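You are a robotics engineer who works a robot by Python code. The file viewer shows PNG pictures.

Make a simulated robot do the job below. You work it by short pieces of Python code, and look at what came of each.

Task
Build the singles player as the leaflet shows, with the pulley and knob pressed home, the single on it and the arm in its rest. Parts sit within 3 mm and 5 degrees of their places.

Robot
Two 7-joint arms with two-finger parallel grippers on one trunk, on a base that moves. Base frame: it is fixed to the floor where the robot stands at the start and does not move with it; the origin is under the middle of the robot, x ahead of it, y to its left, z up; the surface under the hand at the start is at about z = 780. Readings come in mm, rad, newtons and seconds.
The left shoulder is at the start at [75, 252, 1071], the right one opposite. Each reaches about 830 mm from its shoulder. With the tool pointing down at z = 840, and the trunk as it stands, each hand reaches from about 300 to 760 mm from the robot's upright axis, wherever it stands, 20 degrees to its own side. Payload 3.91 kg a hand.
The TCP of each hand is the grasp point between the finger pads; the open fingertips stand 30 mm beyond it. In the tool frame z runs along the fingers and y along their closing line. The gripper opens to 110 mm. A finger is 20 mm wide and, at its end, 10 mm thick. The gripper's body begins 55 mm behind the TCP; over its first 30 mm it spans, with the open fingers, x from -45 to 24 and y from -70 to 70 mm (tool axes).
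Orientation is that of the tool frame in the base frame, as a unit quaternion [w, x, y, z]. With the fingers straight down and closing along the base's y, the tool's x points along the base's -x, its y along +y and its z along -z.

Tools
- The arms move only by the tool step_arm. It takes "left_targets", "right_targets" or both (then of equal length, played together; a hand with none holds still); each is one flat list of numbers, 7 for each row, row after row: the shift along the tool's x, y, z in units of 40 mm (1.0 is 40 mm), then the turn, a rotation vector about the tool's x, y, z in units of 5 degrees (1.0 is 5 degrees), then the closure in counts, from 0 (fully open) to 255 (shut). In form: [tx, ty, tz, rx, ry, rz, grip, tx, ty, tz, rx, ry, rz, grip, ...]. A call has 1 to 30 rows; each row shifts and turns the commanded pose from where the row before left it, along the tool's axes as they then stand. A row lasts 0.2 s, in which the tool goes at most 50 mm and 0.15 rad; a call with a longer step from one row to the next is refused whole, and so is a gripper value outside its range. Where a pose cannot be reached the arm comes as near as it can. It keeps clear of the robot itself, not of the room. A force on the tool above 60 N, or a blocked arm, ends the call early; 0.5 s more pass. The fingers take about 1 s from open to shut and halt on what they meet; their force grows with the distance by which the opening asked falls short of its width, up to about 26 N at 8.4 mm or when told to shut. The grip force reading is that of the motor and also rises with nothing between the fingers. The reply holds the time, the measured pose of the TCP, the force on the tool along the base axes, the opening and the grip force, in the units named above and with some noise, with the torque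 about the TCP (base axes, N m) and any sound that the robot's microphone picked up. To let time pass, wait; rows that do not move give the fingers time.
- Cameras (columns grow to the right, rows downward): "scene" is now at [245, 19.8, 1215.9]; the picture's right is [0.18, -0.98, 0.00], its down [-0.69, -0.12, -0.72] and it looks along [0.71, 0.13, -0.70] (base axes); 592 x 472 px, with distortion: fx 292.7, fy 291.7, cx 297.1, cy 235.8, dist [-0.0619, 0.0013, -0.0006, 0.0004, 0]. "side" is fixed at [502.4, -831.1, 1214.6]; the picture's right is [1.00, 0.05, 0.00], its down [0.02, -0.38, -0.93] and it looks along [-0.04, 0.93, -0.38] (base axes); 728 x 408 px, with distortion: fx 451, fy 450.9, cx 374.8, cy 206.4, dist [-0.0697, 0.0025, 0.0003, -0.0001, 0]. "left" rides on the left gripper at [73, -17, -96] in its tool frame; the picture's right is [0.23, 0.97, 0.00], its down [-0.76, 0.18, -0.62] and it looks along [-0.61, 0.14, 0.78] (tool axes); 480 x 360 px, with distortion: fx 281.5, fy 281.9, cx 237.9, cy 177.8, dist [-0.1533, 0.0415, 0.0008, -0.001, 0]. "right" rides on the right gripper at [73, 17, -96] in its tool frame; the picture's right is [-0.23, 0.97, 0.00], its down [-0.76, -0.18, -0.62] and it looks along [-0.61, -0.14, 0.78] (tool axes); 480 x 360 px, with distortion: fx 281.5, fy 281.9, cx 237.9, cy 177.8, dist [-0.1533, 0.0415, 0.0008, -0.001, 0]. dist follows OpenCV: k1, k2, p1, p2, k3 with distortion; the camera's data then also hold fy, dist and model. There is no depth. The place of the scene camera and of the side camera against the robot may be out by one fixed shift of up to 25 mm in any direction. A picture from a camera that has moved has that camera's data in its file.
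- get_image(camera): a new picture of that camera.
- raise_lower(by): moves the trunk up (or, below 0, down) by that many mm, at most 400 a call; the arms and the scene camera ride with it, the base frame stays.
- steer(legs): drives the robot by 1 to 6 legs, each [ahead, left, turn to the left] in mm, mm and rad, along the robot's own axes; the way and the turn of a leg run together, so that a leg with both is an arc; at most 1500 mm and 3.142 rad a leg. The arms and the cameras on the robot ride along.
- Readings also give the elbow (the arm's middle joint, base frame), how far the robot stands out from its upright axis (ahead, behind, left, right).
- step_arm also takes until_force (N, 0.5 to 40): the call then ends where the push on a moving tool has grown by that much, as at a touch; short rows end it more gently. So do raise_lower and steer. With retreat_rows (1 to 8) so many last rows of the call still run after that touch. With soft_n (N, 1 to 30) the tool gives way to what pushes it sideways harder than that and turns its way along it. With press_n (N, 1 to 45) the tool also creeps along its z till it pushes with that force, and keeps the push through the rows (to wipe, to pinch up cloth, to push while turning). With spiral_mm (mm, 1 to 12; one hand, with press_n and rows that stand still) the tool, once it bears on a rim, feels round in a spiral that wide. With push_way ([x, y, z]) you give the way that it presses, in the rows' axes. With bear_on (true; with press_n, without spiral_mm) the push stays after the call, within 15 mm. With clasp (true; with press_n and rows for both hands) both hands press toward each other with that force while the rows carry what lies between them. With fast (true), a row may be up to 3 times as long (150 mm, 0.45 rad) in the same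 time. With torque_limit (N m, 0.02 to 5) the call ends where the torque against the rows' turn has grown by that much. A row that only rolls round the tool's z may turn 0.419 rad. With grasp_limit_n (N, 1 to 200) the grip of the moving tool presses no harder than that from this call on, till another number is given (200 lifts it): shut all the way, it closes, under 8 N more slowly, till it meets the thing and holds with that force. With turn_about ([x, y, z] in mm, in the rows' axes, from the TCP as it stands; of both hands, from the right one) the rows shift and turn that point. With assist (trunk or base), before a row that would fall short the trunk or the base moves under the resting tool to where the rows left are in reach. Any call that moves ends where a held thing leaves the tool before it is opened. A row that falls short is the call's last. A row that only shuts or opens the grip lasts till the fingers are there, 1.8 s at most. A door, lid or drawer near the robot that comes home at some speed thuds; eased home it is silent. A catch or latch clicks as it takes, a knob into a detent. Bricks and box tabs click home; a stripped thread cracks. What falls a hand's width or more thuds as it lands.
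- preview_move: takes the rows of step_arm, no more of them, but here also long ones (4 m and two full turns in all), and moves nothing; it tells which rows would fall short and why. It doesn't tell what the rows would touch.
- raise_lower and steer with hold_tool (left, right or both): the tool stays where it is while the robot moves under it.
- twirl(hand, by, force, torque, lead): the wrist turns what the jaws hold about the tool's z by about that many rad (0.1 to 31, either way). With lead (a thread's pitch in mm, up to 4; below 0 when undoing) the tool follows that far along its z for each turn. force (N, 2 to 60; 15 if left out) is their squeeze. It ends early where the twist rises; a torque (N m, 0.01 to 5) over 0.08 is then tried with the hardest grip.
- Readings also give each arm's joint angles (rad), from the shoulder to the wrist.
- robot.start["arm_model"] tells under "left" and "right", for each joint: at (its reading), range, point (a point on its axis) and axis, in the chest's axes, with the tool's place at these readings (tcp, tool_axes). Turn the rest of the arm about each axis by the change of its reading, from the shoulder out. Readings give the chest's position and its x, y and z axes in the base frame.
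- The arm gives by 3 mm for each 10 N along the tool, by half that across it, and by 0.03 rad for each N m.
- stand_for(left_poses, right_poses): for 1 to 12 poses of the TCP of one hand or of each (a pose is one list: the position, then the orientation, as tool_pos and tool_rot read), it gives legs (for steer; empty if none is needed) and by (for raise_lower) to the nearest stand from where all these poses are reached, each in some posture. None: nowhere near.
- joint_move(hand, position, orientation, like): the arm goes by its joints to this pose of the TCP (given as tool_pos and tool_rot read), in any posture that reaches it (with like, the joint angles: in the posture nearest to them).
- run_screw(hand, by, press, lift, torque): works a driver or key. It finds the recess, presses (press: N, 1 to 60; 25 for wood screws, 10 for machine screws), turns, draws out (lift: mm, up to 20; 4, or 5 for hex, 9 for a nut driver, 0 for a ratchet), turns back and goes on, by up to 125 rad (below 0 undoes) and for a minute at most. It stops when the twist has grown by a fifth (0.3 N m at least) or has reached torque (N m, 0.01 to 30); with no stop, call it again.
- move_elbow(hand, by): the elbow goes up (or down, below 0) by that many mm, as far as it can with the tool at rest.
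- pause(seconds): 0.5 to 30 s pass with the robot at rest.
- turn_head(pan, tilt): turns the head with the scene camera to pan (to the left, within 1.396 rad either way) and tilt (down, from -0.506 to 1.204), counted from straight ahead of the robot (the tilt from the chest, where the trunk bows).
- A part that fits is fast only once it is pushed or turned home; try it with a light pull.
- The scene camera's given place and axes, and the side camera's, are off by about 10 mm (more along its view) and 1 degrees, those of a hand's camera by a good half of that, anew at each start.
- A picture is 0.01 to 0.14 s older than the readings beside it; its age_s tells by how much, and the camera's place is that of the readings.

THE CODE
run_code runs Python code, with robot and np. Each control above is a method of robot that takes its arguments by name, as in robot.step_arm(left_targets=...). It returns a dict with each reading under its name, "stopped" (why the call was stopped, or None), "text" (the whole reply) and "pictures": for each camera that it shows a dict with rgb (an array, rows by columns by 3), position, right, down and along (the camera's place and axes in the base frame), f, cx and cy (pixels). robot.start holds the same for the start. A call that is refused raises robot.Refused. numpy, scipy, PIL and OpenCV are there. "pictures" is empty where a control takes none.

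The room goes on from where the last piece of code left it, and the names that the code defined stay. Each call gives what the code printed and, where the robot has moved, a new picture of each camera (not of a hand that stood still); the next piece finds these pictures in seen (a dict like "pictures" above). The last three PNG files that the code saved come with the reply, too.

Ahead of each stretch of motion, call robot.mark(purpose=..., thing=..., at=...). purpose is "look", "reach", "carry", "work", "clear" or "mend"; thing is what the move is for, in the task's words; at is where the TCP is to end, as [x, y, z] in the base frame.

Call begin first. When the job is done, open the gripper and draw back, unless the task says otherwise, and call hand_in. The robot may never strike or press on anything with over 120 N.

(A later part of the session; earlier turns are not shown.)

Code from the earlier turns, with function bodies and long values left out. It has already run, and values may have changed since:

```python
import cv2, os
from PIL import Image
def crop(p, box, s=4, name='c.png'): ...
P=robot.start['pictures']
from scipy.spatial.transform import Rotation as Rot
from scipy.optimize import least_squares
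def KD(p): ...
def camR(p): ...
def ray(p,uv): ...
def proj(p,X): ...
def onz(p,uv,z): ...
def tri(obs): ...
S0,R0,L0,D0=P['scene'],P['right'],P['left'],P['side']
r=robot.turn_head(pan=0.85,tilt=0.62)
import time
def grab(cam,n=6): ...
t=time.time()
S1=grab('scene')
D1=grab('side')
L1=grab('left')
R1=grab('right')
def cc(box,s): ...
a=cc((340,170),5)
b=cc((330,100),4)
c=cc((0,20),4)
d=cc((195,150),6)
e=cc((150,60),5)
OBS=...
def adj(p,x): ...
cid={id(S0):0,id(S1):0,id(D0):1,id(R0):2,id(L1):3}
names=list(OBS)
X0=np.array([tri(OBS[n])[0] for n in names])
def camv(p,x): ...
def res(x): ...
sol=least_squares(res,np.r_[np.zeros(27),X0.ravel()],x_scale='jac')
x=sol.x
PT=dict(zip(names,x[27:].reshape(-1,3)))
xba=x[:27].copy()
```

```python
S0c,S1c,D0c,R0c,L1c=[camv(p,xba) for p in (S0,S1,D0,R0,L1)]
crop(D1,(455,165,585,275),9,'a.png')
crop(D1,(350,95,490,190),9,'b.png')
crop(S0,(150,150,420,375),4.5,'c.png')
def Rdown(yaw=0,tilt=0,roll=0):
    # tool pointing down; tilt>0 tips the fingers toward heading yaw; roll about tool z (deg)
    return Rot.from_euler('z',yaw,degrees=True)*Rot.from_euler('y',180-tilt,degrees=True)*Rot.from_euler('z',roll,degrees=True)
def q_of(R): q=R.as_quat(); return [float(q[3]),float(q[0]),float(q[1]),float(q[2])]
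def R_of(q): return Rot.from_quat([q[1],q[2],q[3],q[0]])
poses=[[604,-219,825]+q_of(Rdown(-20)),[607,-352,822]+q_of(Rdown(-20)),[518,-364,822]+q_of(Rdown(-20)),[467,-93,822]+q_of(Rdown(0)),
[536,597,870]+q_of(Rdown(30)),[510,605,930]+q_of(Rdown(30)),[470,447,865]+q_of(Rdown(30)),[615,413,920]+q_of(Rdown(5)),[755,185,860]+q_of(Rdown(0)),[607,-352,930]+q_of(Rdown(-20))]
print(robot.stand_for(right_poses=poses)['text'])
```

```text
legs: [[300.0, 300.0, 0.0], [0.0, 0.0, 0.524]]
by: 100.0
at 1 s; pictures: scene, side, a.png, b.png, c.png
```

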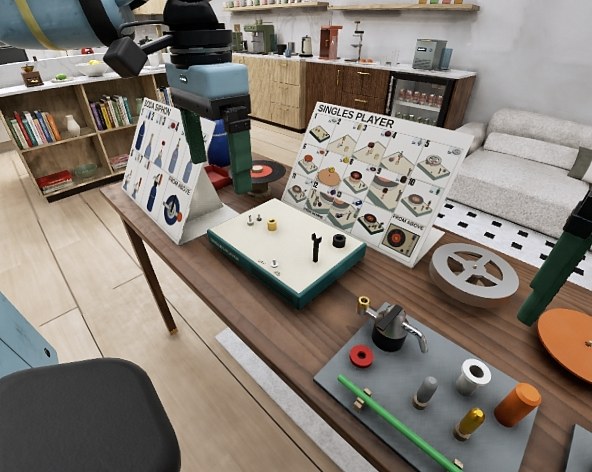

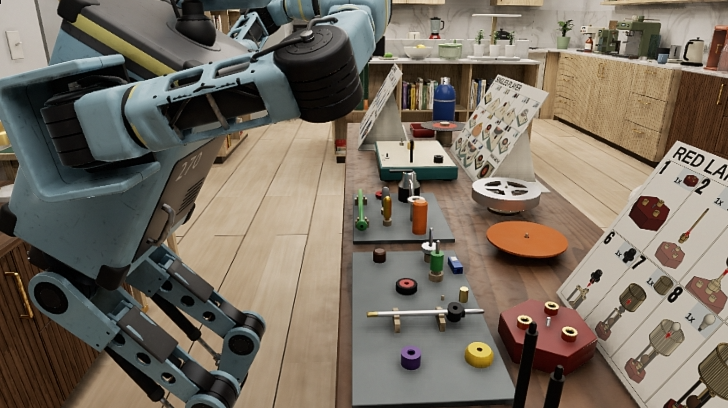

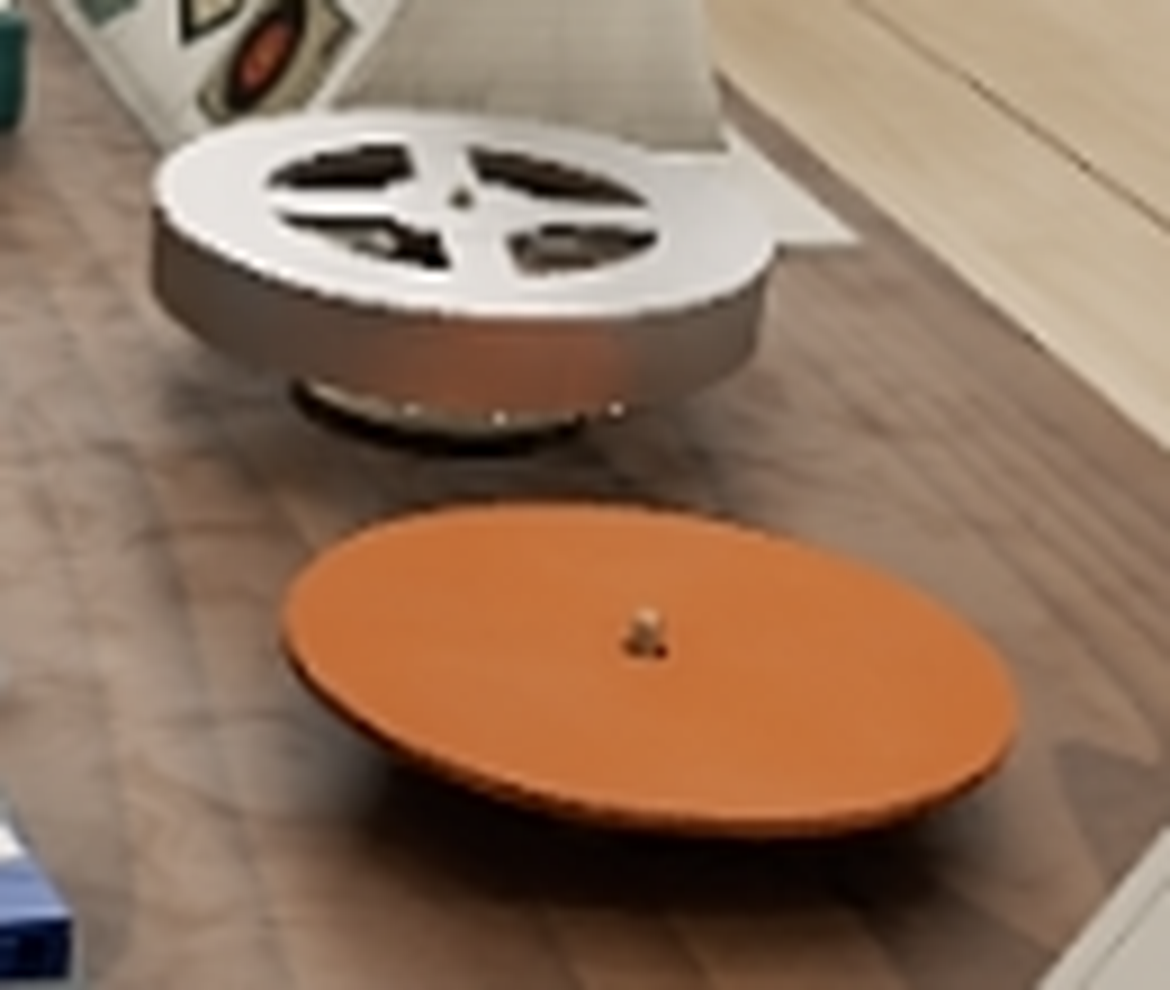

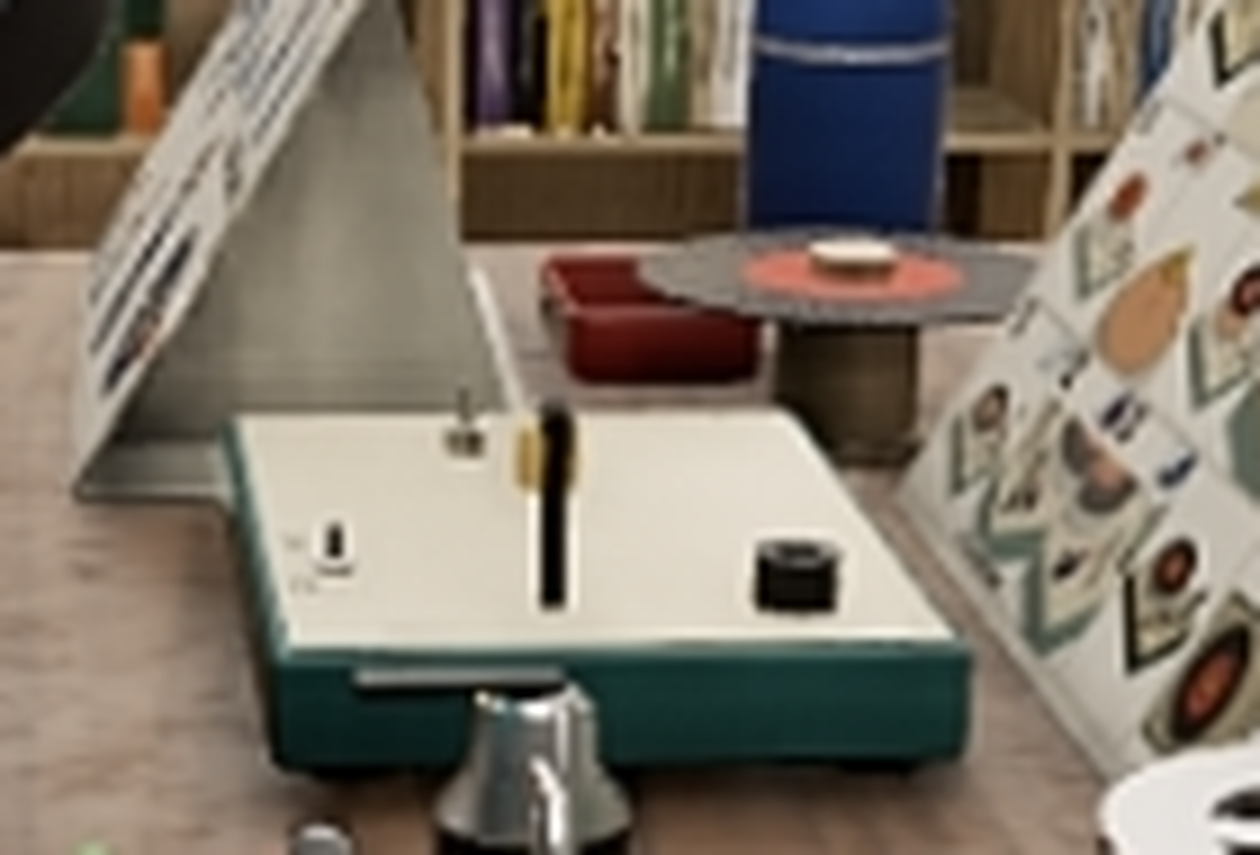

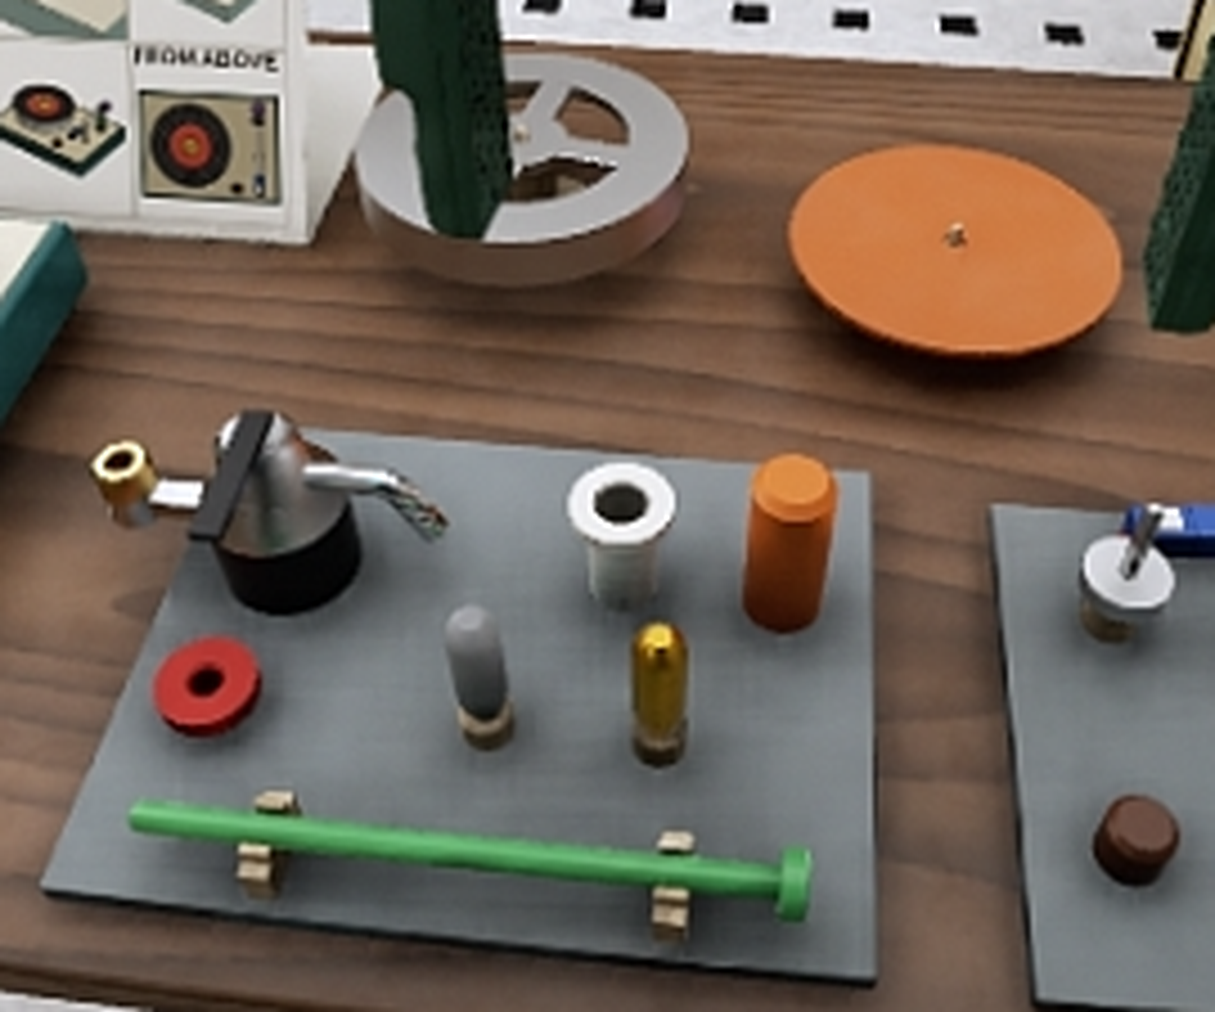

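```python
AM=robot.start['arm_model']
def fk(h,q,full=False):
    m=AM[h]; Rm=np.eye(3); t=np.zeros(3); pts=[]; axs=[]
    for i in range(7):
        a=np.array(m['axis'][i]); a/=np.linalg.norm(a); p=np.array(m['point'][i])
        pts.append(Rm@p+t); axs.append(Rm@a)
        Ri=cv2.Rodrigues(a*(q[i]-m['at'][i]))[0]
        t=Rm@(p-Ri@p)+t; Rm=Rm@Ri
    tcp=Rm@np.array(m['tcp'])+t; Rt=Rm@np.array(m['tool_axes']).T
    return (tcp,Rt,np.array(pts),np.array(axs)) if full else (tcp,Rt)
def chest_for(bx,by,th,c0=(58.7,-0.7,1082.),pitch=np.arcsin(.5253)):
    Rz=Rot.from_euler('z',th).as_matrix()
    return np.array([bx,by,0])+Rz@np.array(c0), Rz@Rot.from_euler('y',pitch).as_matrix()
def ik(h,ch,pos,R,q0,w=0.02):
    cp,cR=ch; pt=cR.T@(np.array(pos)-cp); Rt=cR.T@R.as_matrix()
    rg=np.array(AM[h]['range']); q0=np.clip(q0,rg[:,0]+1e-3,rg[:,1]-1e-3)
    def f(q):
        p,Rm=fk(h,q); mar=np.minimum(q-rg[:,0],rg[:,1]-q)
        return np.r_[(p-pt)/10,cv2.Rodrigues(Rm@Rt.T)[0].ravel()*20,w*(q-q0),0.3*np.maximum(0,.35-mar)]
    s=least_squares(f,q0,bounds=(rg[:,0],rg[:,1]),max_nfev=60)
    q=s.x; p,Rm,pts,_=fk(h,q,True)
    return q,np.linalg.norm(s.fun[:6])*10,np.minimum(q-rg[:,0],rg[:,1]-q).min(),cp+cR@pts[3]
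qR0=np.array(robot.start['right_joint angles'])
p_,R_,pts,_=fk('right',qR0,True); print(np.linalg.norm(pts[3]-pts[1]),np.linalg.norm(pts[5]-pts[3]),np.linalg.norm(p_-pts[5]))
for q4 in (0.035,0.2,0.4,1,2,2.51):
    q=qR0.copy(); q[3]=q4; pts=fk('right',q,True)[2]; print(q4,np.linalg.norm(pts[5]-pts[1]))
T=[('pulley',[604,-219,822],-30),('yellow',[607,-352,822],-40),('yellowhi',[607,-352,930],-40),('purple',[518,-364,822],-40),('knob',[467,-93,822],-20),('mid',[620,150,960],0),('platter',[755,185,860],0),('sock',[615,413,920],5),('kpin',[470,447,865],30),('mpin',[536,597,870],30),('ipinhi',[510,605,950],30)]
for st in [(120,370,.45),(150,340,.45),(150,330,.6)]:
    ch=chest_for(*st); q=qR0; print(st)
    for n,p,y in T:
        q,er,mar,el=ik('right',ch,p,Rdown(y),q); print(' ',n,q,round(er,1),round(mar,2),el)
def ony(p,uv,y):
    d=ray(p,uv); o=np.array(p['position']); return o+d*(y-o[1])/d[1]
for uv in [(215,150),(175,230),(150,262),(240,308),(265,330)]: print('body',uv,ony(D0c,uv,-80),ony(D0c,uv,80))
for uv in [(100,192),(250,345),(380,470)]: print('edge',onz(S1c,uv,783))
f=cc((350,95),9)
print('single',tri([(S1c,d(372,105)),(D0c,f(853,250))]))
print('siphon leaf',tri([(S1c,(177,245)),(D0c,f(75,492))]),tri([(S1c,(203,166)),(D0c,(400,68))]))
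g=cc((270,90),6)
print('leaf TL',tri([(S1c,g(283,70)),(D0c,(497,75))]),'TR',tri([(S1c,g(1230,268)),(D0c,(547.5,92.5))]),'BR',onz(S1c,g(855,1068),783),'BL',onz(D0c,f(897,490),783))
```

```text
334.12789468282676 308.691900084688 190.01823596614705
0.035 640.9565570564426
0.2 642.8071239359622
0.4 639.1982147320172
1 590.577247444314
2 396.9168477626428
2.51 257.0081915041224
(120, 370, 0.45)
  pulley [ 2.11  2.08 -1.75  1.53  1.58 -1.39  0.42] 0.0 0.48 [ 306.49 -158.61 1067.76]
  yellow [ 2.04  1.85 -1.82  0.79  1.82 -1.36  0.06] 0.0 0.65 [ 382.8  -147.81 1069.6 ]
  yellowhi [ 1.96  1.88 -1.32  0.8   1.55 -1.67  0.07] 0.0 0.34 [ 376.48 -148.84 1090.75]
  purple [ 2.    2.11 -1.8   1.04  1.8  -1.32  0.04] 0.0 0.46 [ 298.49 -158.57 1081.92]
  knob [ 1.23  2.42 -1.6   2.28  1.73 -0.66  0.56] 0.0 0.14 [ 272.27 -105.12 1251.19]
  mid [ 0.68  2.03 -0.12  2.24  1.95 -1.31  1.01] 0.0 0.27 [ 438.03  -89.4  1219.64]
  platter [-0.3   2.06  0.55  1.75  1.84 -1.17  0.89] 0.0 0.51 [ 553.49  -19.33 1163.67]
  sock [-0.81  2.4   1.44  2.    1.71 -1.52  1.6 ] 0.0 0.17 [ 620.7   104.6  1122.02]
  kpin [-1.08  2.57  1.57  2.31  1.51 -1.54  1.66] 13.0 0.0 [ 631.53  163.11 1053.8 ]
  mpin [-1.07  2.57  1.57  2.01  1.48 -1.23  1.37] 99.2 0.0 [ 631.58  163.14 1054.76]
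  ipinhi [-0.87  2.57  1.57  2.05  1.69 -1.22  1.41] 110.1 0.0 [ 628.95  161.87 1116.16]
(150, 340, 0.45)
  pulley [ 2.11  2.19 -1.74  1.73  1.55 -1.39  0.52] 0.0 0.38 [ 302.25 -187.73 1068.94]
  yellow [ 2.05  2.03 -1.76  1.13  1.71 -1.35  0.22] 0.0 0.53 [ 353.22 -187.78 1074.45]
  yellowhi [ 2.    2.06 -1.39  1.13  1.6  -1.66  0.23] 0.0 0.35 [ 347.23 -187.49 1093.09]
  purple [ 1.91  2.25 -1.79  1.3   1.82 -1.24  0.14] 0.0 0.32 [ 284.69 -184.27 1104.4 ]
  knob [ 1.02  2.47 -1.6   2.42  1.65 -0.45  0.68] 0.0 0.09 [ 328.4  -109.69 1287.3 ]
  mid [ 0.6   2.22 -0.08  2.35  2.05 -1.12  1.07] 0.0 0.16 [ 462.29  -85.43 1272.38]
  platter [-0.19  2.19  0.37  1.87  1.92 -1.02  0.99] 0.0 0.37 [ 585.31  -23.43 1201.81]
  sock [-0.82  2.49  1.46  2.01  1.72 -1.51  1.71] 0.0 0.07 [ 655.77  107.36 1124.65]
  kpin [-1.09  2.57  1.57  2.34  1.49 -1.44  1.69] 42.9 0.0 [ 661.35  133.03 1050.72]
  mpin [-1.09  2.57  1.57  2.06  1.45 -1.15  1.42] 126.4 0.0 [ 661.27  132.99 1049.59]
  ipinhi [-0.88  2.57  1.57  2.1   1.66 -1.13  1.46] 138.1 0.0 [ 659.41  132.09 1112.65]
(150, 330, 0.6)
  pulley [ 1.37  2.32 -1.72  1.73  2.08 -0.83  0.3 ] 0.0 0.25 [ 378.68 -140.04 1207.64]
  yellow [ 1.61  2.15 -1.9   1.1   2.24 -1.08  0.02] 0.0 0.42 [ 403.64 -158.99 1141.12]
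  yellowhi [ 1.22  2.25 -1.69  1.11  2.51 -1.18 -0.09] 0.0 0.31 [ 413.29 -131.56 1215.69]
  purple [ 1.45  2.27 -2.07  1.24  2.52 -0.9  -0.22] 0.0 0.29 [ 374.99 -150.26 1182.72]
  knob [ 0.76  2.51 -1.82  2.41  2.52 -0.09 -0.2 ] 0.0 0.06 [ 431.58  -50.66 1315.72]
  mid [ 0.99  2.23 -0.47  2.44  2.02 -1.17  1.09] 0.0 0.07 [ 461.76  -92.45 1257.01]
  platter [ 0.13  1.91  0.14  1.98  1.74 -1.18  1.07] 0.0 0.53 [ 592.83  -52.39 1162.37]
  sock [-0.75  2.31  1.39  2.14  1.73 -1.49  1.79] 0.0 0.26 [ 679.8   111.92 1130.89]
  kpin [-1.08  2.57  1.57  2.37  1.5  -1.54  1.87] 13.4 0.0 [ 686.64  201.84 1052.55]
  mpin [-1.07  2.57  1.57  2.01  1.49 -1.28  1.51] 83.3 0.0 [ 686.84  201.97 1056.89]
  ipinhi [-0.86  2.57  1.57  2.05  1.7  -1.26  1.55] 96.7 0.0 [ 684.06  200.07 1118.28]
body (215, 150) [180.18 -80.   994.78] [112.53  80.   951.08]
body (175, 230) [ 79.89 -80.   838.45] [ -9.32  80.   761.13]
body (150, 262) [ 15.1  -80.   767.25] [-88.05  80.   674.62]
body (240, 308) [185.65 -80.   666.56] [119.18  80.   552.29]
body (265, 330) [231.83 -80.   614.06] [175.29  80.   488.5 ]
edge [ 277.58 1134.05  783.  ]
edge [349.85 358.63 783.  ]
edge [371.87 107.95 783.  ]
single (array([668.12, 796.69, 865.77]), [array([-0. ,  0.1]), array([ 0. , -0.1])])
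siphon leaf (array([362.74, 690.56, 790.09]), [array([ 0.2, -0.4]), array([-0.2,  0.2])]) (array([ 469.91,  624.53, 1029.52]), [array([ 12.1, -24.3]), array([-11.2,  13. ])])
leaf TL (array([ 824.16,  712.32, 1043.  ]), [array([-0.1,  0.4]), array([ 0.1, -0.3])]) TR (array([ 863.22,  301.87, 1045.48]), [array([-0.3,  0.8]), array([ 0.2, -0.6])]) BR [725.53 289.06 783.  ] BL [683.75 736.19 783.  ]
at 1 s; pictures: none, as the robot has not moved
```

```python
cp0=np.array(robot.start['chest position']); cR0=np.array(robot.start['chest axes']).T
MOUNT={}
for h,p in (('right',R1),('left',L1)):
    tp=cp0+cR0@np.array(AM[h]['tcp']); tR=Rot.from_matrix(cR0@np.array(AM[h]['tool_axes']).T).as_matrix()
    MOUNT[h]=(tR.T@(p['position']-tp), tR.T@camR(p)); print(h,tp,MOUNT[h][0]); print(np.round(MOUNT[h][1].T,4).tolist())
def toolpose(p,h):
    tR=camR(p)@MOUNT[h][1].T; return np.array(p['position'])-tR@MOUNT[h][0], tR
def show(p,box,s,name,pts=(),lines=(),gamma=1.0,cam=None):
    cam=cam or p
    rgb=(255*(np.asarray(p['rgb'])/255.)**gamma).astype(np.uint8)
    im=Image.fromarray(rgb).crop(box); im=np.array(im.resize((int(im.width*s),int(im.height*s)),Image.BICUBIC))
    T=lambda X:((np.atleast_2d(proj(cam,X))+.5-np.array(box[:2]))*s*16).round().astype(np.int32)
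    cols=[(255,0,0),(0,255,255),(255,0,255),(0,255,0),(255,255,0),(0,80,255)]
    for i,L in enumerate(lines): cv2.polylines(im,[T(np.array(L))],False,cols[i%6],1,cv2.LINE_AA,4)
    for i,X in enumerate(pts): cv2.circle(im,tuple(int(v) for v in T(np.array(X))[0]),48,cols[i%6],1,cv2.LINE_AA,4)
    Image.fromarray(im).save(name)
def fingerlines(p,h,w):
    tp,tR=toolpose(p,h); o=[]
    for s in (-1,1):
        y=s*w/2
        o.append(tp+np.array([[10,y,-20],[10,y,30],[-10,y,30],[-10,y,-20]])@tR.T)
        o.append(tp+np.array([[10,y,30],[10,y+s*10,30],[10,y+s*10,0]])@tR.T)
    return o
show(R1,(0,60,480,360),2.8,'a.png',lines=fingerlines(R1,'right',110),gamma=.6)
show(L1,(0,60,480,360),2.8,'b.png',lines=fingerlines(L1,'left',110),gamma=.6)
```

```text
right [ 431.57   24.5  1086.73] [ 73.47  16.41 -95.87]
[[-0.2297, 0.9733, 0.0004], [-0.7611, -0.1794, -0.6233], [-0.6066, -0.1434, 0.782]]
left [ 378.91  433.2  1084.81] [ 73.11 -16.86 -95.8 ]
[[0.2281, 0.9736, 0.0024], [-0.7611, 0.1799, -0.6232], [-0.6072, 0.1403, 0.7821]]
at 1 s; pictures: a.png, b.png
```

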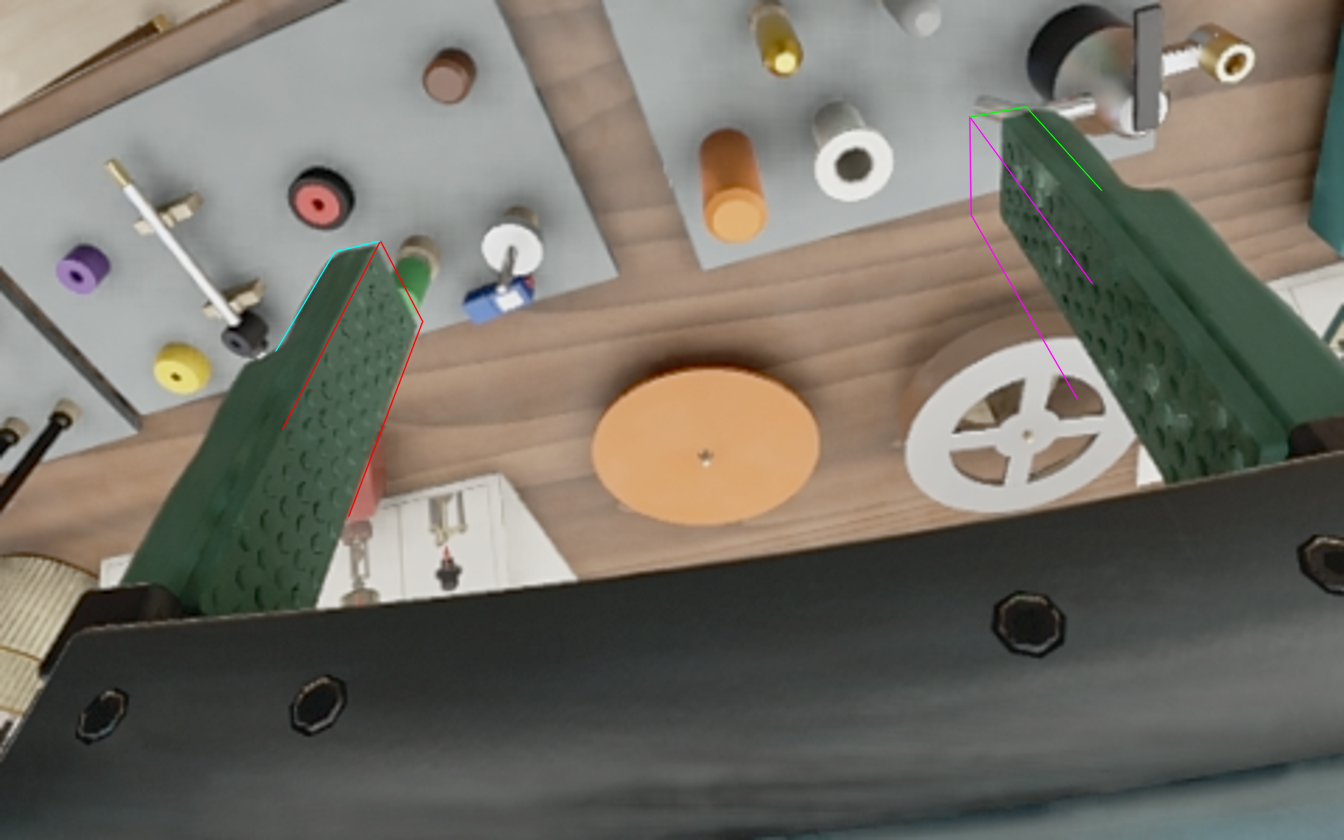

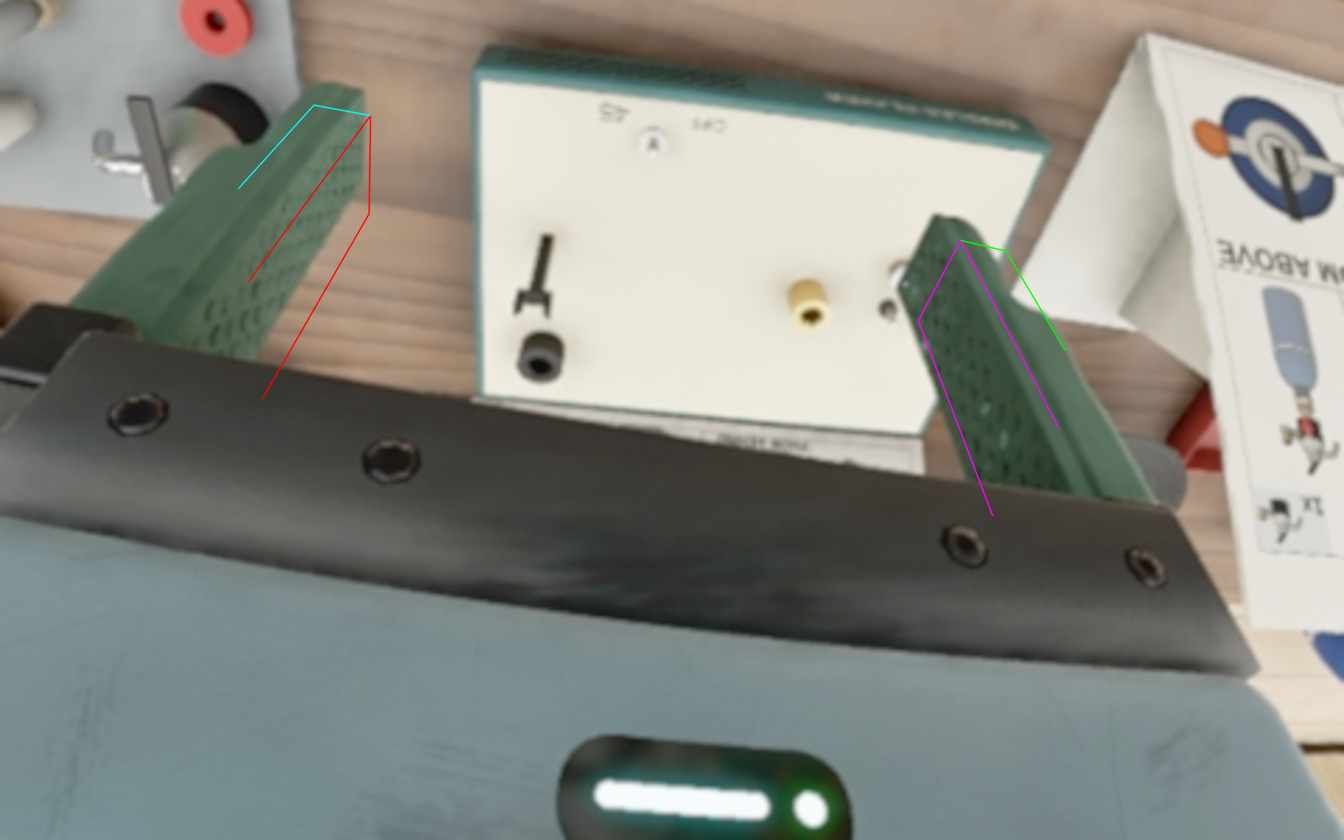

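```python
from scipy.spatial.transform import Slerp
import pickle
ST={'r':robot.start}; CMD={}; GR={'left':0,'right':0}; V={}
def cnt(w): return float(np.clip(round((110-w)/110*255),0,255))
def meas(h):
    p=robot.get_image(camera=h)['pictures'][h]; tp,tR=toolpose(p,h); return tp,Rot.from_matrix(tR)
def sync(h): CMD[h]=meas(h)
sync('left'); sync('right')
def path(start,wps,v=44,w=0.135,blend=60,ease=True):
    Ps=[np.array(start[0],float)]+[np.array(p,float) for p,_ in wps]; Rs=[start[1]]
    for _,R in wps: Rs.append(R if R is not None else Rs[-1])
    n=len(Ps); L=[np.linalg.norm(Ps[i+1]-Ps[i]) for i in range(n-1)]
    sl=Slerp(np.arange(n),Rot.concatenate(Rs))
    u=np.linspace(0,n-1,200*(n-1)+1)
    X=np.array([np.interp(u,np.arange(n),np.array(Ps)[:,k]) for k in range(3)]).T
    for i in range(1,n-1):
        b=blend[i-1] if np.ndim(blend) else blend
        if min(L[i-1],L[i])<1e-6 or b<=0: continue
        fa=min(.5,b/L[i-1]); fb=min(.5,b/L[i]); A=Ps[i]+(Ps[i-1]-Ps[i])*fa; B=Ps[i]+(Ps[i+1]-Ps[i])*fb
        m=(u>=i-fa)&(u<=i+fb); t=np.where(u[m]<i,.5*(u[m]-(i-fa))/fa,.5+.5*(u[m]-i)/fb)[:,None]
        X[m]=(1-t)**2*A+2*t*(1-t)*Ps[i]+t*t*B
    RR=sl(u); ds=np.maximum(np.linalg.norm(np.diff(X,axis=0),axis=1)/v,(RR[:-1].inv()*RR[1:]).magnitude()/w)
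    s=np.r_[0,np.cumsum(ds+1e-9)]; tot=s[-1]
    N=max(1,int(np.ceil(tot-1e-5)))
    while True:
        wt=np.ones(N)
        if ease and N>=3:
            k=np.arange(N); wt=np.minimum(1,np.minimum((k+1)/2.5,(N-k)/3.))
        if wt.sum()/wt.max()>=tot-1e-5: break
        N+=1
    si=np.cumsum(wt)/wt.sum()*tot; ui=np.clip(np.interp(si,s,u),0,n-1)
    return [(np.array([np.interp(x,u,X[:,k]) for k in range(3)]),sl(x)) for x in ui]
def rows_of(start,poses,grips):
    p0,R0_=start; o=[]
    for (p,R),g in zip(poses,grips):
        o.append(list(R0_.inv().apply(p-p0)/40)+list(np.degrees((R0_.inv()*R).as_rotvec())/5)+[g]); p0,R0_=p,R
    return o
def flat(rows): return [float(v) for r in rows for v in r]
def rep(r,h):
    ST['r']=r; tp,tR=meas(h)
    ex=[l for l in r['text'].split('\n') if not l.startswith(('left_','right_','time_s','trunk travel','robot x','stands out','chest ','head pan'))]
    print(f"t={r['time_s']} pos",tp,'rd',np.array(r[h+'_tool_pos'])-tp,'cmd-err',tp-CMD[h][0],'rot-err',np.degrees((tR*CMD[h][1].inv()).as_rotvec()),'F',r[h+'_ft_force'],'T',r[h+'_ft_torque'],'w',r[h+'_width'],'gf',r[h+'_grip_force'],'\n   q',r[h+'_joint angles'],'elbow',r[h+'_elbow'],'stopped:',r['stopped'],ex)
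def move(h,wps,w=None,gat=0,v=44,wr=0.135,blend=60,ease=True,hold=0,preview=False,check=True,**kw):
    poses=path(CMD[h],wps,v,wr,blend,ease); poses+=[poses[-1]]*hold
    g=GR[h] if w is None else cnt(w)
    rows=rows_of(CMD[h],poses,[g if i>=gat else GR[h] for i in range(len(poses))])
    if preview or check:
        k=int(np.ceil(len(poses)/30)); pp=poses[::-1][::k][::-1]
        pr=robot.preview_move(**{h+'_targets':flat(rows_of(CMD[h],pp,[g]*len(pp)))})
        if preview: print(len(rows),'rows;',pr['text']); return pr
        if not okprev(pr): raise RuntimeError('preview: '+pr['text'])
    for i in range(0,len(rows),30):
        r=robot.step_arm(**{h+'_targets':flat(rows[i:i+30])},**kw)
        CMD[h]=poses[min(i+30,len(rows))-1]; GR[h]=rows[min(i+30,len(rows))-1][6]
        if r['stopped']: break
    rep(r,h)
    if r['stopped']: sync(h)
    return r
pr=move('right',[([545,-180,935],Rdown(-15))],w=50,preview=True); print({k:v for k,v in pr.items() if k!='pictures'})
pr=move('right',[([1545,-180,935],Rdown(-15))],w=50,preview=True); print({k:v for k,v in pr.items() if k!='pictures'})
```

```text
9 rows; every row is in reach
{'stopped': None, 'text': 'every row is in reach', 'every row is in reach': ''}
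28 rows; right hand would fall short: row 6, 7, 8, 9, 10, 11, 12, 13, 14, 15, 16, 17, 18, 19, 20, 21, 22, 23, 24, 25, 26, 27, 28 (row 6: the arm would meet the robot's body; short by 13.0 mm and 0.0 rad; no clear posture reaches the last pose from here; with assist the robot looks for a place from which the rows are in reach)
{'stopped': None, 'text': "right hand would fall short: row 6, 7, 8, 9, 10, 11, 12, 13, 14, 15, 16, 17, 18, 19, 20, 21, 22, 23, 24, 25, 26, 27, 28 (row 6: the arm would meet the robot's body; short by 13.0 mm and 0.0 rad; no clear posture reaches the last pose from here; with assist the robot looks for a place from which the rows are in reach)", 'right hand would fall short': "row 6, 7, 8, 9, 10, 11, 12, 13, 14, 15, 16, 17, 18, 19, 20, 21, 22, 23, 24, 25, 26, 27, 28 (row 6: the arm would meet the robot's body; short by 13.0 mm and 0.0 rad; no clear posture reaches the last pose from here; with assist the robot looks for a place from which the rows are in reach)"}
at 1 s; pictures: scene, side
```

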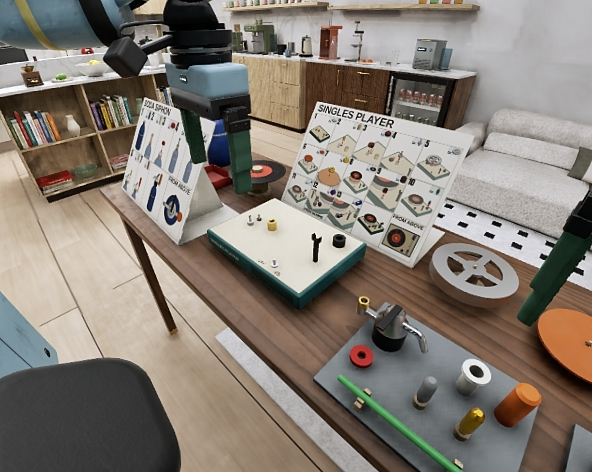

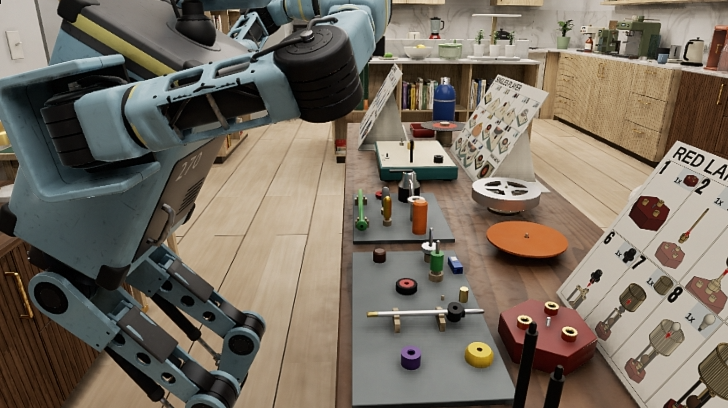

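```python
def okprev(pr): return pr['text'].startswith('every row is in reach')
V['R0']=R1
robot.mark(purpose='reach',thing='pulley',at=[604,-219,824])
r=move('right',[([552,-170,940],Rdown(-18))],w=50)
V['R1']=grab('right',4)
print(r['text'])
show(V['R1'],(0,0,480,300),2.8,'a.png',gamma=.8)
```

```text
t=3.6 pos [ 552.41 -169.74  938.53] rd [-1.41 -1.06  0.67] cmd-err [ 0.41  0.26 -1.47] rot-err [0.01 0.   0.32] F [-0.1, 0.4, 0.2] T [0.0, 0.02, -0.01] w 50.4 gf 0.1 
   q [2.203, 0.597, -1.515, 1.613, 1.639, -1.669, 1.333] elbow [370.5, -414.5, 1096.8] stopped: None ["right joints allow a turn about the tool's z of: [1.571, -4.189]"]
time_s: 3.6
left_tool_pos: [377.6, 433.8, 1084.2]
left_tool_rot: [0.0, 0.0, 1.0, 0.0]
left_ft_force: [0.8, 0.1, -0.3]
left_ft_torque: [0.0, 0.02, 0.0]
left_width: 110.2
left_grip_force: 0.0
left_joint angles: [0.595, 2.005, 0.297, 1.958, 2.105, -1.695, 0.478]
left_elbow: [96.8, 550.3, 1221.5]
right_tool_pos: [551.0, -170.8, 939.2]
right_tool_rot: [0.0, 0.155, 0.988, -0.001]
right_ft_force: [-0.1, 0.4, 0.2]
right_ft_torque: [0.0, 0.02, -0.01]
right_width: 50.4
right_grip_force: 0.1
right_joint angles: [2.203, 0.597, -1.515, 1.613, 1.639, -1.669, 1.333]
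right_elbow: [370.5, -414.5, 1096.8]
right joints allow a turn about the tool's z of: [1.571, -4.189]
trunk travel left (down, up): [-335.0, 180.0]
robot x, y, heading: [-1.2, -0.3, 0.001]
stands out: [602.0, 309.0, 628.0, 482.0]
chest position: [58.5, -0.9, 1083.3]
chest axes: [[0.8515, 0.0, -0.5243], [0.0, 1.0, 0.0], [0.5243, 0.0, 0.8515]]
head pan, tilt: [0.852, 0.62]
at 4 s; pictures: scene, right, side, a.png
```

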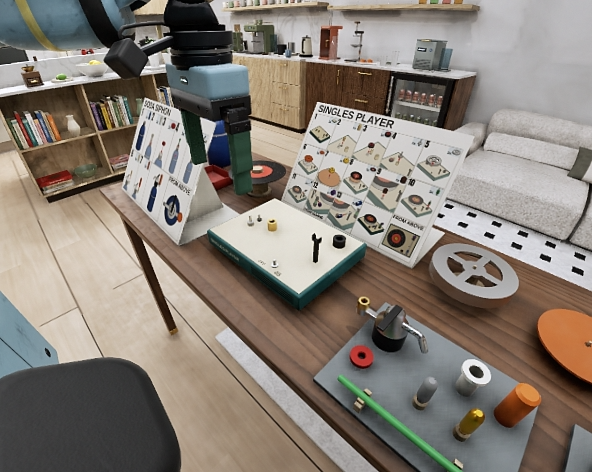

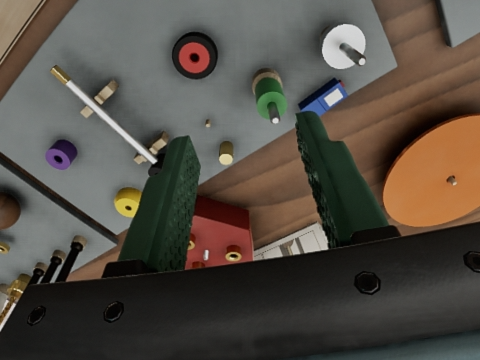

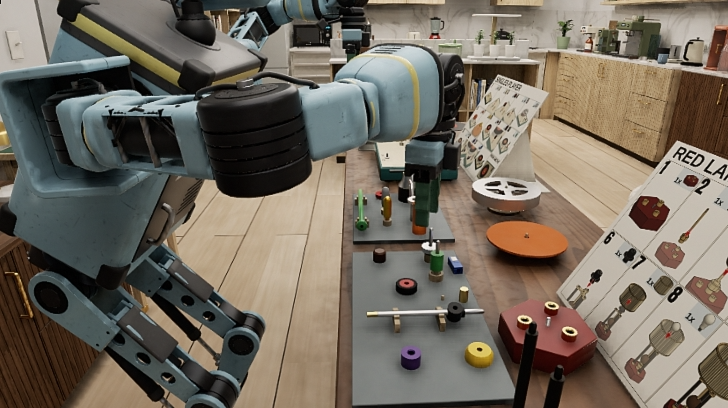

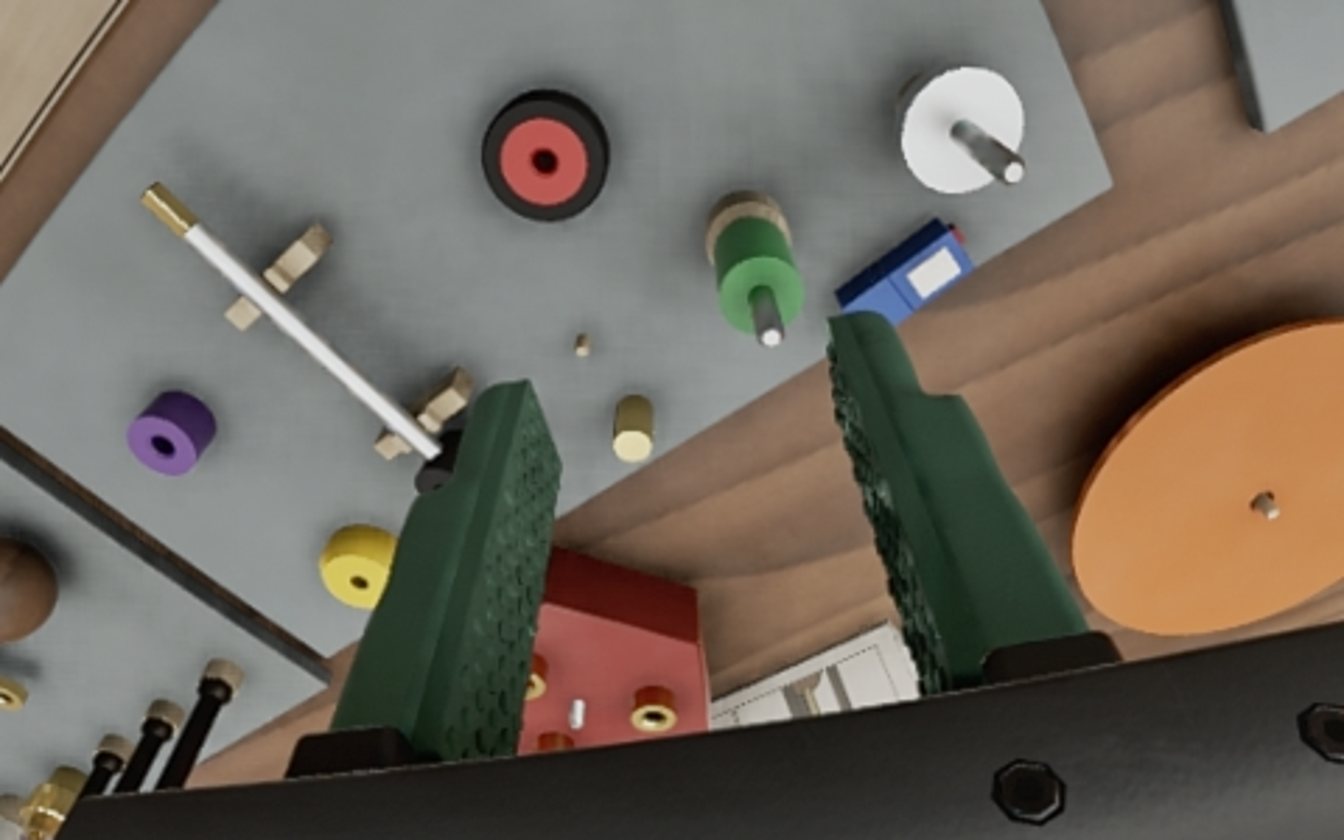

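```python
h1=cc((0,0),2.8); h0=cc((0,60),2.8)
for n,uv in dict(idler=(544,161),purple=(162,446),yellow=(359,582),pulley=(632,445),spindle=(1014,172),pillar=(770,337),matpin=(1272,513),tFL=(1112,186),tFR=(331,684),peg=(583,351),armtip=(150,190)).items():
    OBS[n].append((V['R1'],h1(*uv)))
cid[id(V['R1'])]=2
FO=[('right',110,-1,1,h0(379,245)),('right',110,-1,-1,h0(418,322)),('right',110,1,1,h0(1002,118)),('right',110,1,-1,h0(1002,216)),
    ('right',50.2,-1,1,h1(527,379)),('right',50.2,-1,-1,h1(563,467)),('right',50.2,1,1,h1(828,318)),
    ('left',110,-1,1,h0(364,91)),('left',110,-1,-1,h0(364,186)),('left',110,1,1,h0(936,212)),('left',110,1,-1,h0(897,287))]
def toolcam(h,x6):
    p=dict(R1); p['position']=MOUNT[h][0]; p['right'],p['down'],p['along']=MOUNT[h][1].T; return adj(p,x6)
def BA():
    global xba,PT
    names=list(OBS); allp={id(p):p for n in names for p,_ in OBS[n]}
    X0=np.array([PT[n] if n in PT else tri([(camv(p,xba),uv) for p,uv in OBS[n]])[0] for n in names])
    def res(x,pr=False):
        X=x[30:].reshape(-1,3); o=[]; cams={k:camv(p,x) for k,p in allp.items()}
        for n,Xi in zip(names,X):
            rr=[proj(cams[id(p)],Xi)-uv for p,uv in OBS[n]]
            for e_,(p,_) in zip(rr,OBS[n]): o+=list(e_/(0.35 if cid[id(p)]>=2 else .6))
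            if pr: print(n,Xi,np.round([np.linalg.norm(e_) for e_ in rr],1))
        tc={'right':toolcam('right',x[12:18]),'left':toolcam('left',x[18:24])}
        for h,w,sy,sx,uv in FO:
            e_=proj(tc[h],[sx*(10+x[27]),sy*(w/2+x[28]),30+x[29]])-uv; o+=list(e_/.7)
            if pr: print(h,w,sy,sx,e_)
        for i,(sp,sr) in enumerate([(7,.012),(7,.012),(3.5,.007),(3.5,.007)]):
            o+=list(x[6*i:6*i+3]/sp)+list(x[6*i+3:6*i+6]/sr)
        o+=list(x[24:27]/12)+list(x[27:30]/.7)
        return np.array(o)
    sol=least_squares(res,np.r_[xba[:27],0,0,0,X0.ravel()],x_scale='jac'); x=sol.x; res(x,True)
    sd=np.sqrt(np.diag(np.linalg.inv(sol.jac.T@sol.jac)))
    for i in range(4): print(x[6*i:6*i+3],np.degrees(x[6*i+3:6*i+6]),'sd',sd[6*i:6*i+3],np.degrees(sd[6*i+3:6*i+6]))
    print(x[24:30],sol.cost); xba=x[:27].copy(); PT=dict(zip(names,x[30:].reshape(-1,3)))
BA()
r=ST['r']; print('fk',np.array(r['chest position'])+np.array(r['chest axes']).T@fk('right',r['right_joint angles'])[0])
```

```text
knob [473.8  -97.33 809.51] [0.3 0.1 0.1]
idler [ 522.79 -195.34  804.32] [0.3 0.2 0.4 0.2]
yellow [ 616.54 -355.52  807.08] [0.7 0.1 0.5 0.4]
purple [ 527.48 -368.91  809.08] [0.5 0.3 0.5 0.4]
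pulley [ 612.09 -221.67  813.53] [0.6 0.1 0.1]
spindle [566.5  -93.32 856.74] [0.2 0.4 0.5 0.2]
pillar [ 572.74 -157.72  863.99] [0.5 0.2 0.1]
matpin [759.11 -23.85 818.33] [0.2 0.1 0.2 0.1]
tNL [420.58 -68.6  789.6 ] [0.4 0.8 0.1]
tFL [616.34 -49.29 790.42] [0.2 0.3 0.3 0.2]
tFR [ 680.29 -454.98  772.02] [2.7 3.7 3.1]
peg [ 580.07 -221.1   799.81] [0.4 0.1 0.1]
armhub [ 591.15 -283.97  820.86] [0.2 0.1 0.1]
armtip [ 465.8  -294.19  811.38] [0.9 0.3 0.6 0.4]
armrear [ 634.24 -278.14  812.31] [0.1 0.1]
cNR [459.77 362.57 827.8 ] [0.2 0.  0.4]
cFR [663.59 383.26 829.6 ] [0.4 0.1 0.6 0.2]
cFL [635.77 670.13 828.01] [0.8 0.2 0.7 1. ]
cNL [429.48 648.65 826.31] [0.9 0.2 0.2]
bearing [541.87 554.58 851.38] [0. 0.]
socket [617.1  414.48 846.76] [1.1 0.3 0.4 0.4]
kpinb [472.16 450.17 829.62] [0.3 0.1]
mpinb [537.72 601.78 836.15] [0.1 0. ]
restb [540.38 407.06 829.44] [0.5 0.1 0.1]
platter [759.11 185.14 841.22] [0.9 0.9 0.5]
right 110 -1 1 [-1.04 -0.55]
right 110 -1 -1 [0.16 0.88]
right 110 1 1 [0.53 0.19]
right 110 1 -1 [-0.52  0.24]
right 50.2 -1 1 [ 1.14 -0.39]
right 50.2 -1 -1 [-0.  -0.8]
right 50.2 1 1 [-0.21  0.17]
left 110 -1 1 [0.22 0.06]
left 110 -1 -1 [-0.2  -1.02]
left 110 1 1 [-0.19  0.31]
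left 110 1 -1 [0.24 0.82]
[2.02 0.57 7.06] [-0.17 -0.55 -1.25] sd [2.33 3.86 3.27] [0.23 0.12 0.1 ]
[ 1.08 -2.55  5.46] [-0.21 -0.35 -0.64] sd [2.92 4.64 4.07] [0.17 0.17 0.26]
[-4.16 -2.65  6.03] [-0.57  0.71 -0.29] sd [0.24 0.51 1.12] [0.1  0.06 0.1 ]
[ 3.09  5.78 -7.26] [-0.31 -0.02 -0.03] sd [0.9  0.77 1.11] [0.22 0.28 0.14]
[  0.96  -3.77 -16.62  -0.29   0.9    0.06] 151.57368633302232
fk [ 551.99 -170.58  940.07]
at 4 s; pictures: none, as the robot has not moved
```

```python
del OBS['tFR']; BA()
r=move('right',[([PT['pulley'][0],PT['pulley'][1],868],Rdown(-35))],w=36)
V['R2']=grab('right',4)
show(V['R2'],(0,0,480,300),2.8,'a.png',gamma=.8)
```

```text
knob [473.74 -96.73 808.98] [0.1 0.1 0.1]
idler [ 522.92 -195.16  803.18] [0.3 0.1 0.2 0.1]
yellow [ 616.65 -355.93  805.69] [0.3 0.1 0.4 0.2]
purple [ 527.27 -369.14  807.62] [0.3 0.1 0.5 0.2]
pulley [ 612.54 -221.77  812.66] [0.2 0.1 0. ]
spindle [566.86 -92.94 856.44] [0.2 0.4 0.2 0.1]
pillar [ 573.12 -157.67  863.43] [0.4 0.1 0.1]
matpin [759.83 -23.61 818.72] [0.3 0.3 0.1 0.2]
tNL [420.51 -67.81 789.16] [0.3 0.8 0.1]
tFL [616.94 -48.67 790.22] [0.1 0.4 0.2 0.1]
peg [ 580.41 -221.09  798.85] [0.1 0.2 0.1]
armhub [ 591.13 -283.88  819.46] [0.2 0.1 0.1]
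armtip [ 465.51 -294.15  810.14] [0.6 0.2 0.4 0.2]
armrear [ 634.51 -277.87  810.8 ] [0.2 0.2]
cNR [460.27 363.3  829.41] [0.3 0.1 0.3]
cFR [664.15 383.94 831.19] [0.3 0.2 0.6 0.3]
cFL [635.66 670.04 831.17] [0.5 0.1 0.5 0.6]
cNL [429.66 647.85 829.43] [0.8 0.2 0.2]
bearing [542.41 554.95 853.03] [0.1 0. ]
socket [617.53 415.06 848.49] [0.9 0.3 0.4 0.6]
kpinb [472.55 450.6  831.55] [0.2 0. ]
mpinb [538.2  602.05 838.06] [0.1 0. ]
restb [540.85 407.66 831.04] [0.4 0.1 0.2]
platter [760.11 185.94 841.37] [0.4 1.  0.3]
right 110 -1 1 [-0.99 -0.15]
right 110 -1 -1 [0.29 1.24]
right 110 1 1 [ 0.31 -0.15]
right 110 1 -1 [-0.66 -0.14]
right 50.2 -1 1 [ 1.1  -0.16]
right 50.2 -1 -1 [ 0.03 -0.62]
right 50.2 1 1 [-0.18  0.01]
left 110 -1 1 [0.18 0.11]
left 110 -1 -1 [-0.21 -0.99]
left 110 1 1 [-0.13  0.23]
left 110 1 -1 [0.25 0.66]
[7.13 0.15 6.96] [-0.23 -0.78 -0.99] sd [2.43 3.88 3.27] [0.24 0.13 0.11]
[0.81 2.28 0.84] [-0.01 -0.32 -0.63] sd [2.94 4.66 4.09] [0.17 0.17 0.26]
[-4.51 -2.61  5.72] [-0.57  0.81 -0.07] sd [0.25 0.51 1.12] [0.1  0.07 0.1 ]
[ 2.82  5.05 -7.59] [-0.6   0.06  0.01] sd [0.9  0.77 1.12] [0.22 0.28 0.14]
[  0.59  -0.56 -15.95  -0.27   1.     0.07] 36.74857989641904
t=4.8 pos [ 610.7  -220.86  868.18] rd [-1.1   0.26 -0.68] cmd-err [-1.84  0.91  0.18] rot-err [-0.14  0.21  0.28] F [0.3, 0.3, -0.4] T [0.01, 0.0, 0.0] w 36.3 gf 0.1 
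   q [2.101, 0.588, -1.585, 1.356, 1.559, -1.546, 1.375] elbow [369.8, -410.9, 1067.4] stopped: None ["right joints allow a turn about the tool's z of: [1.571, -4.363]"]
at 5 s; pictures: scene, right, side, a.png
```

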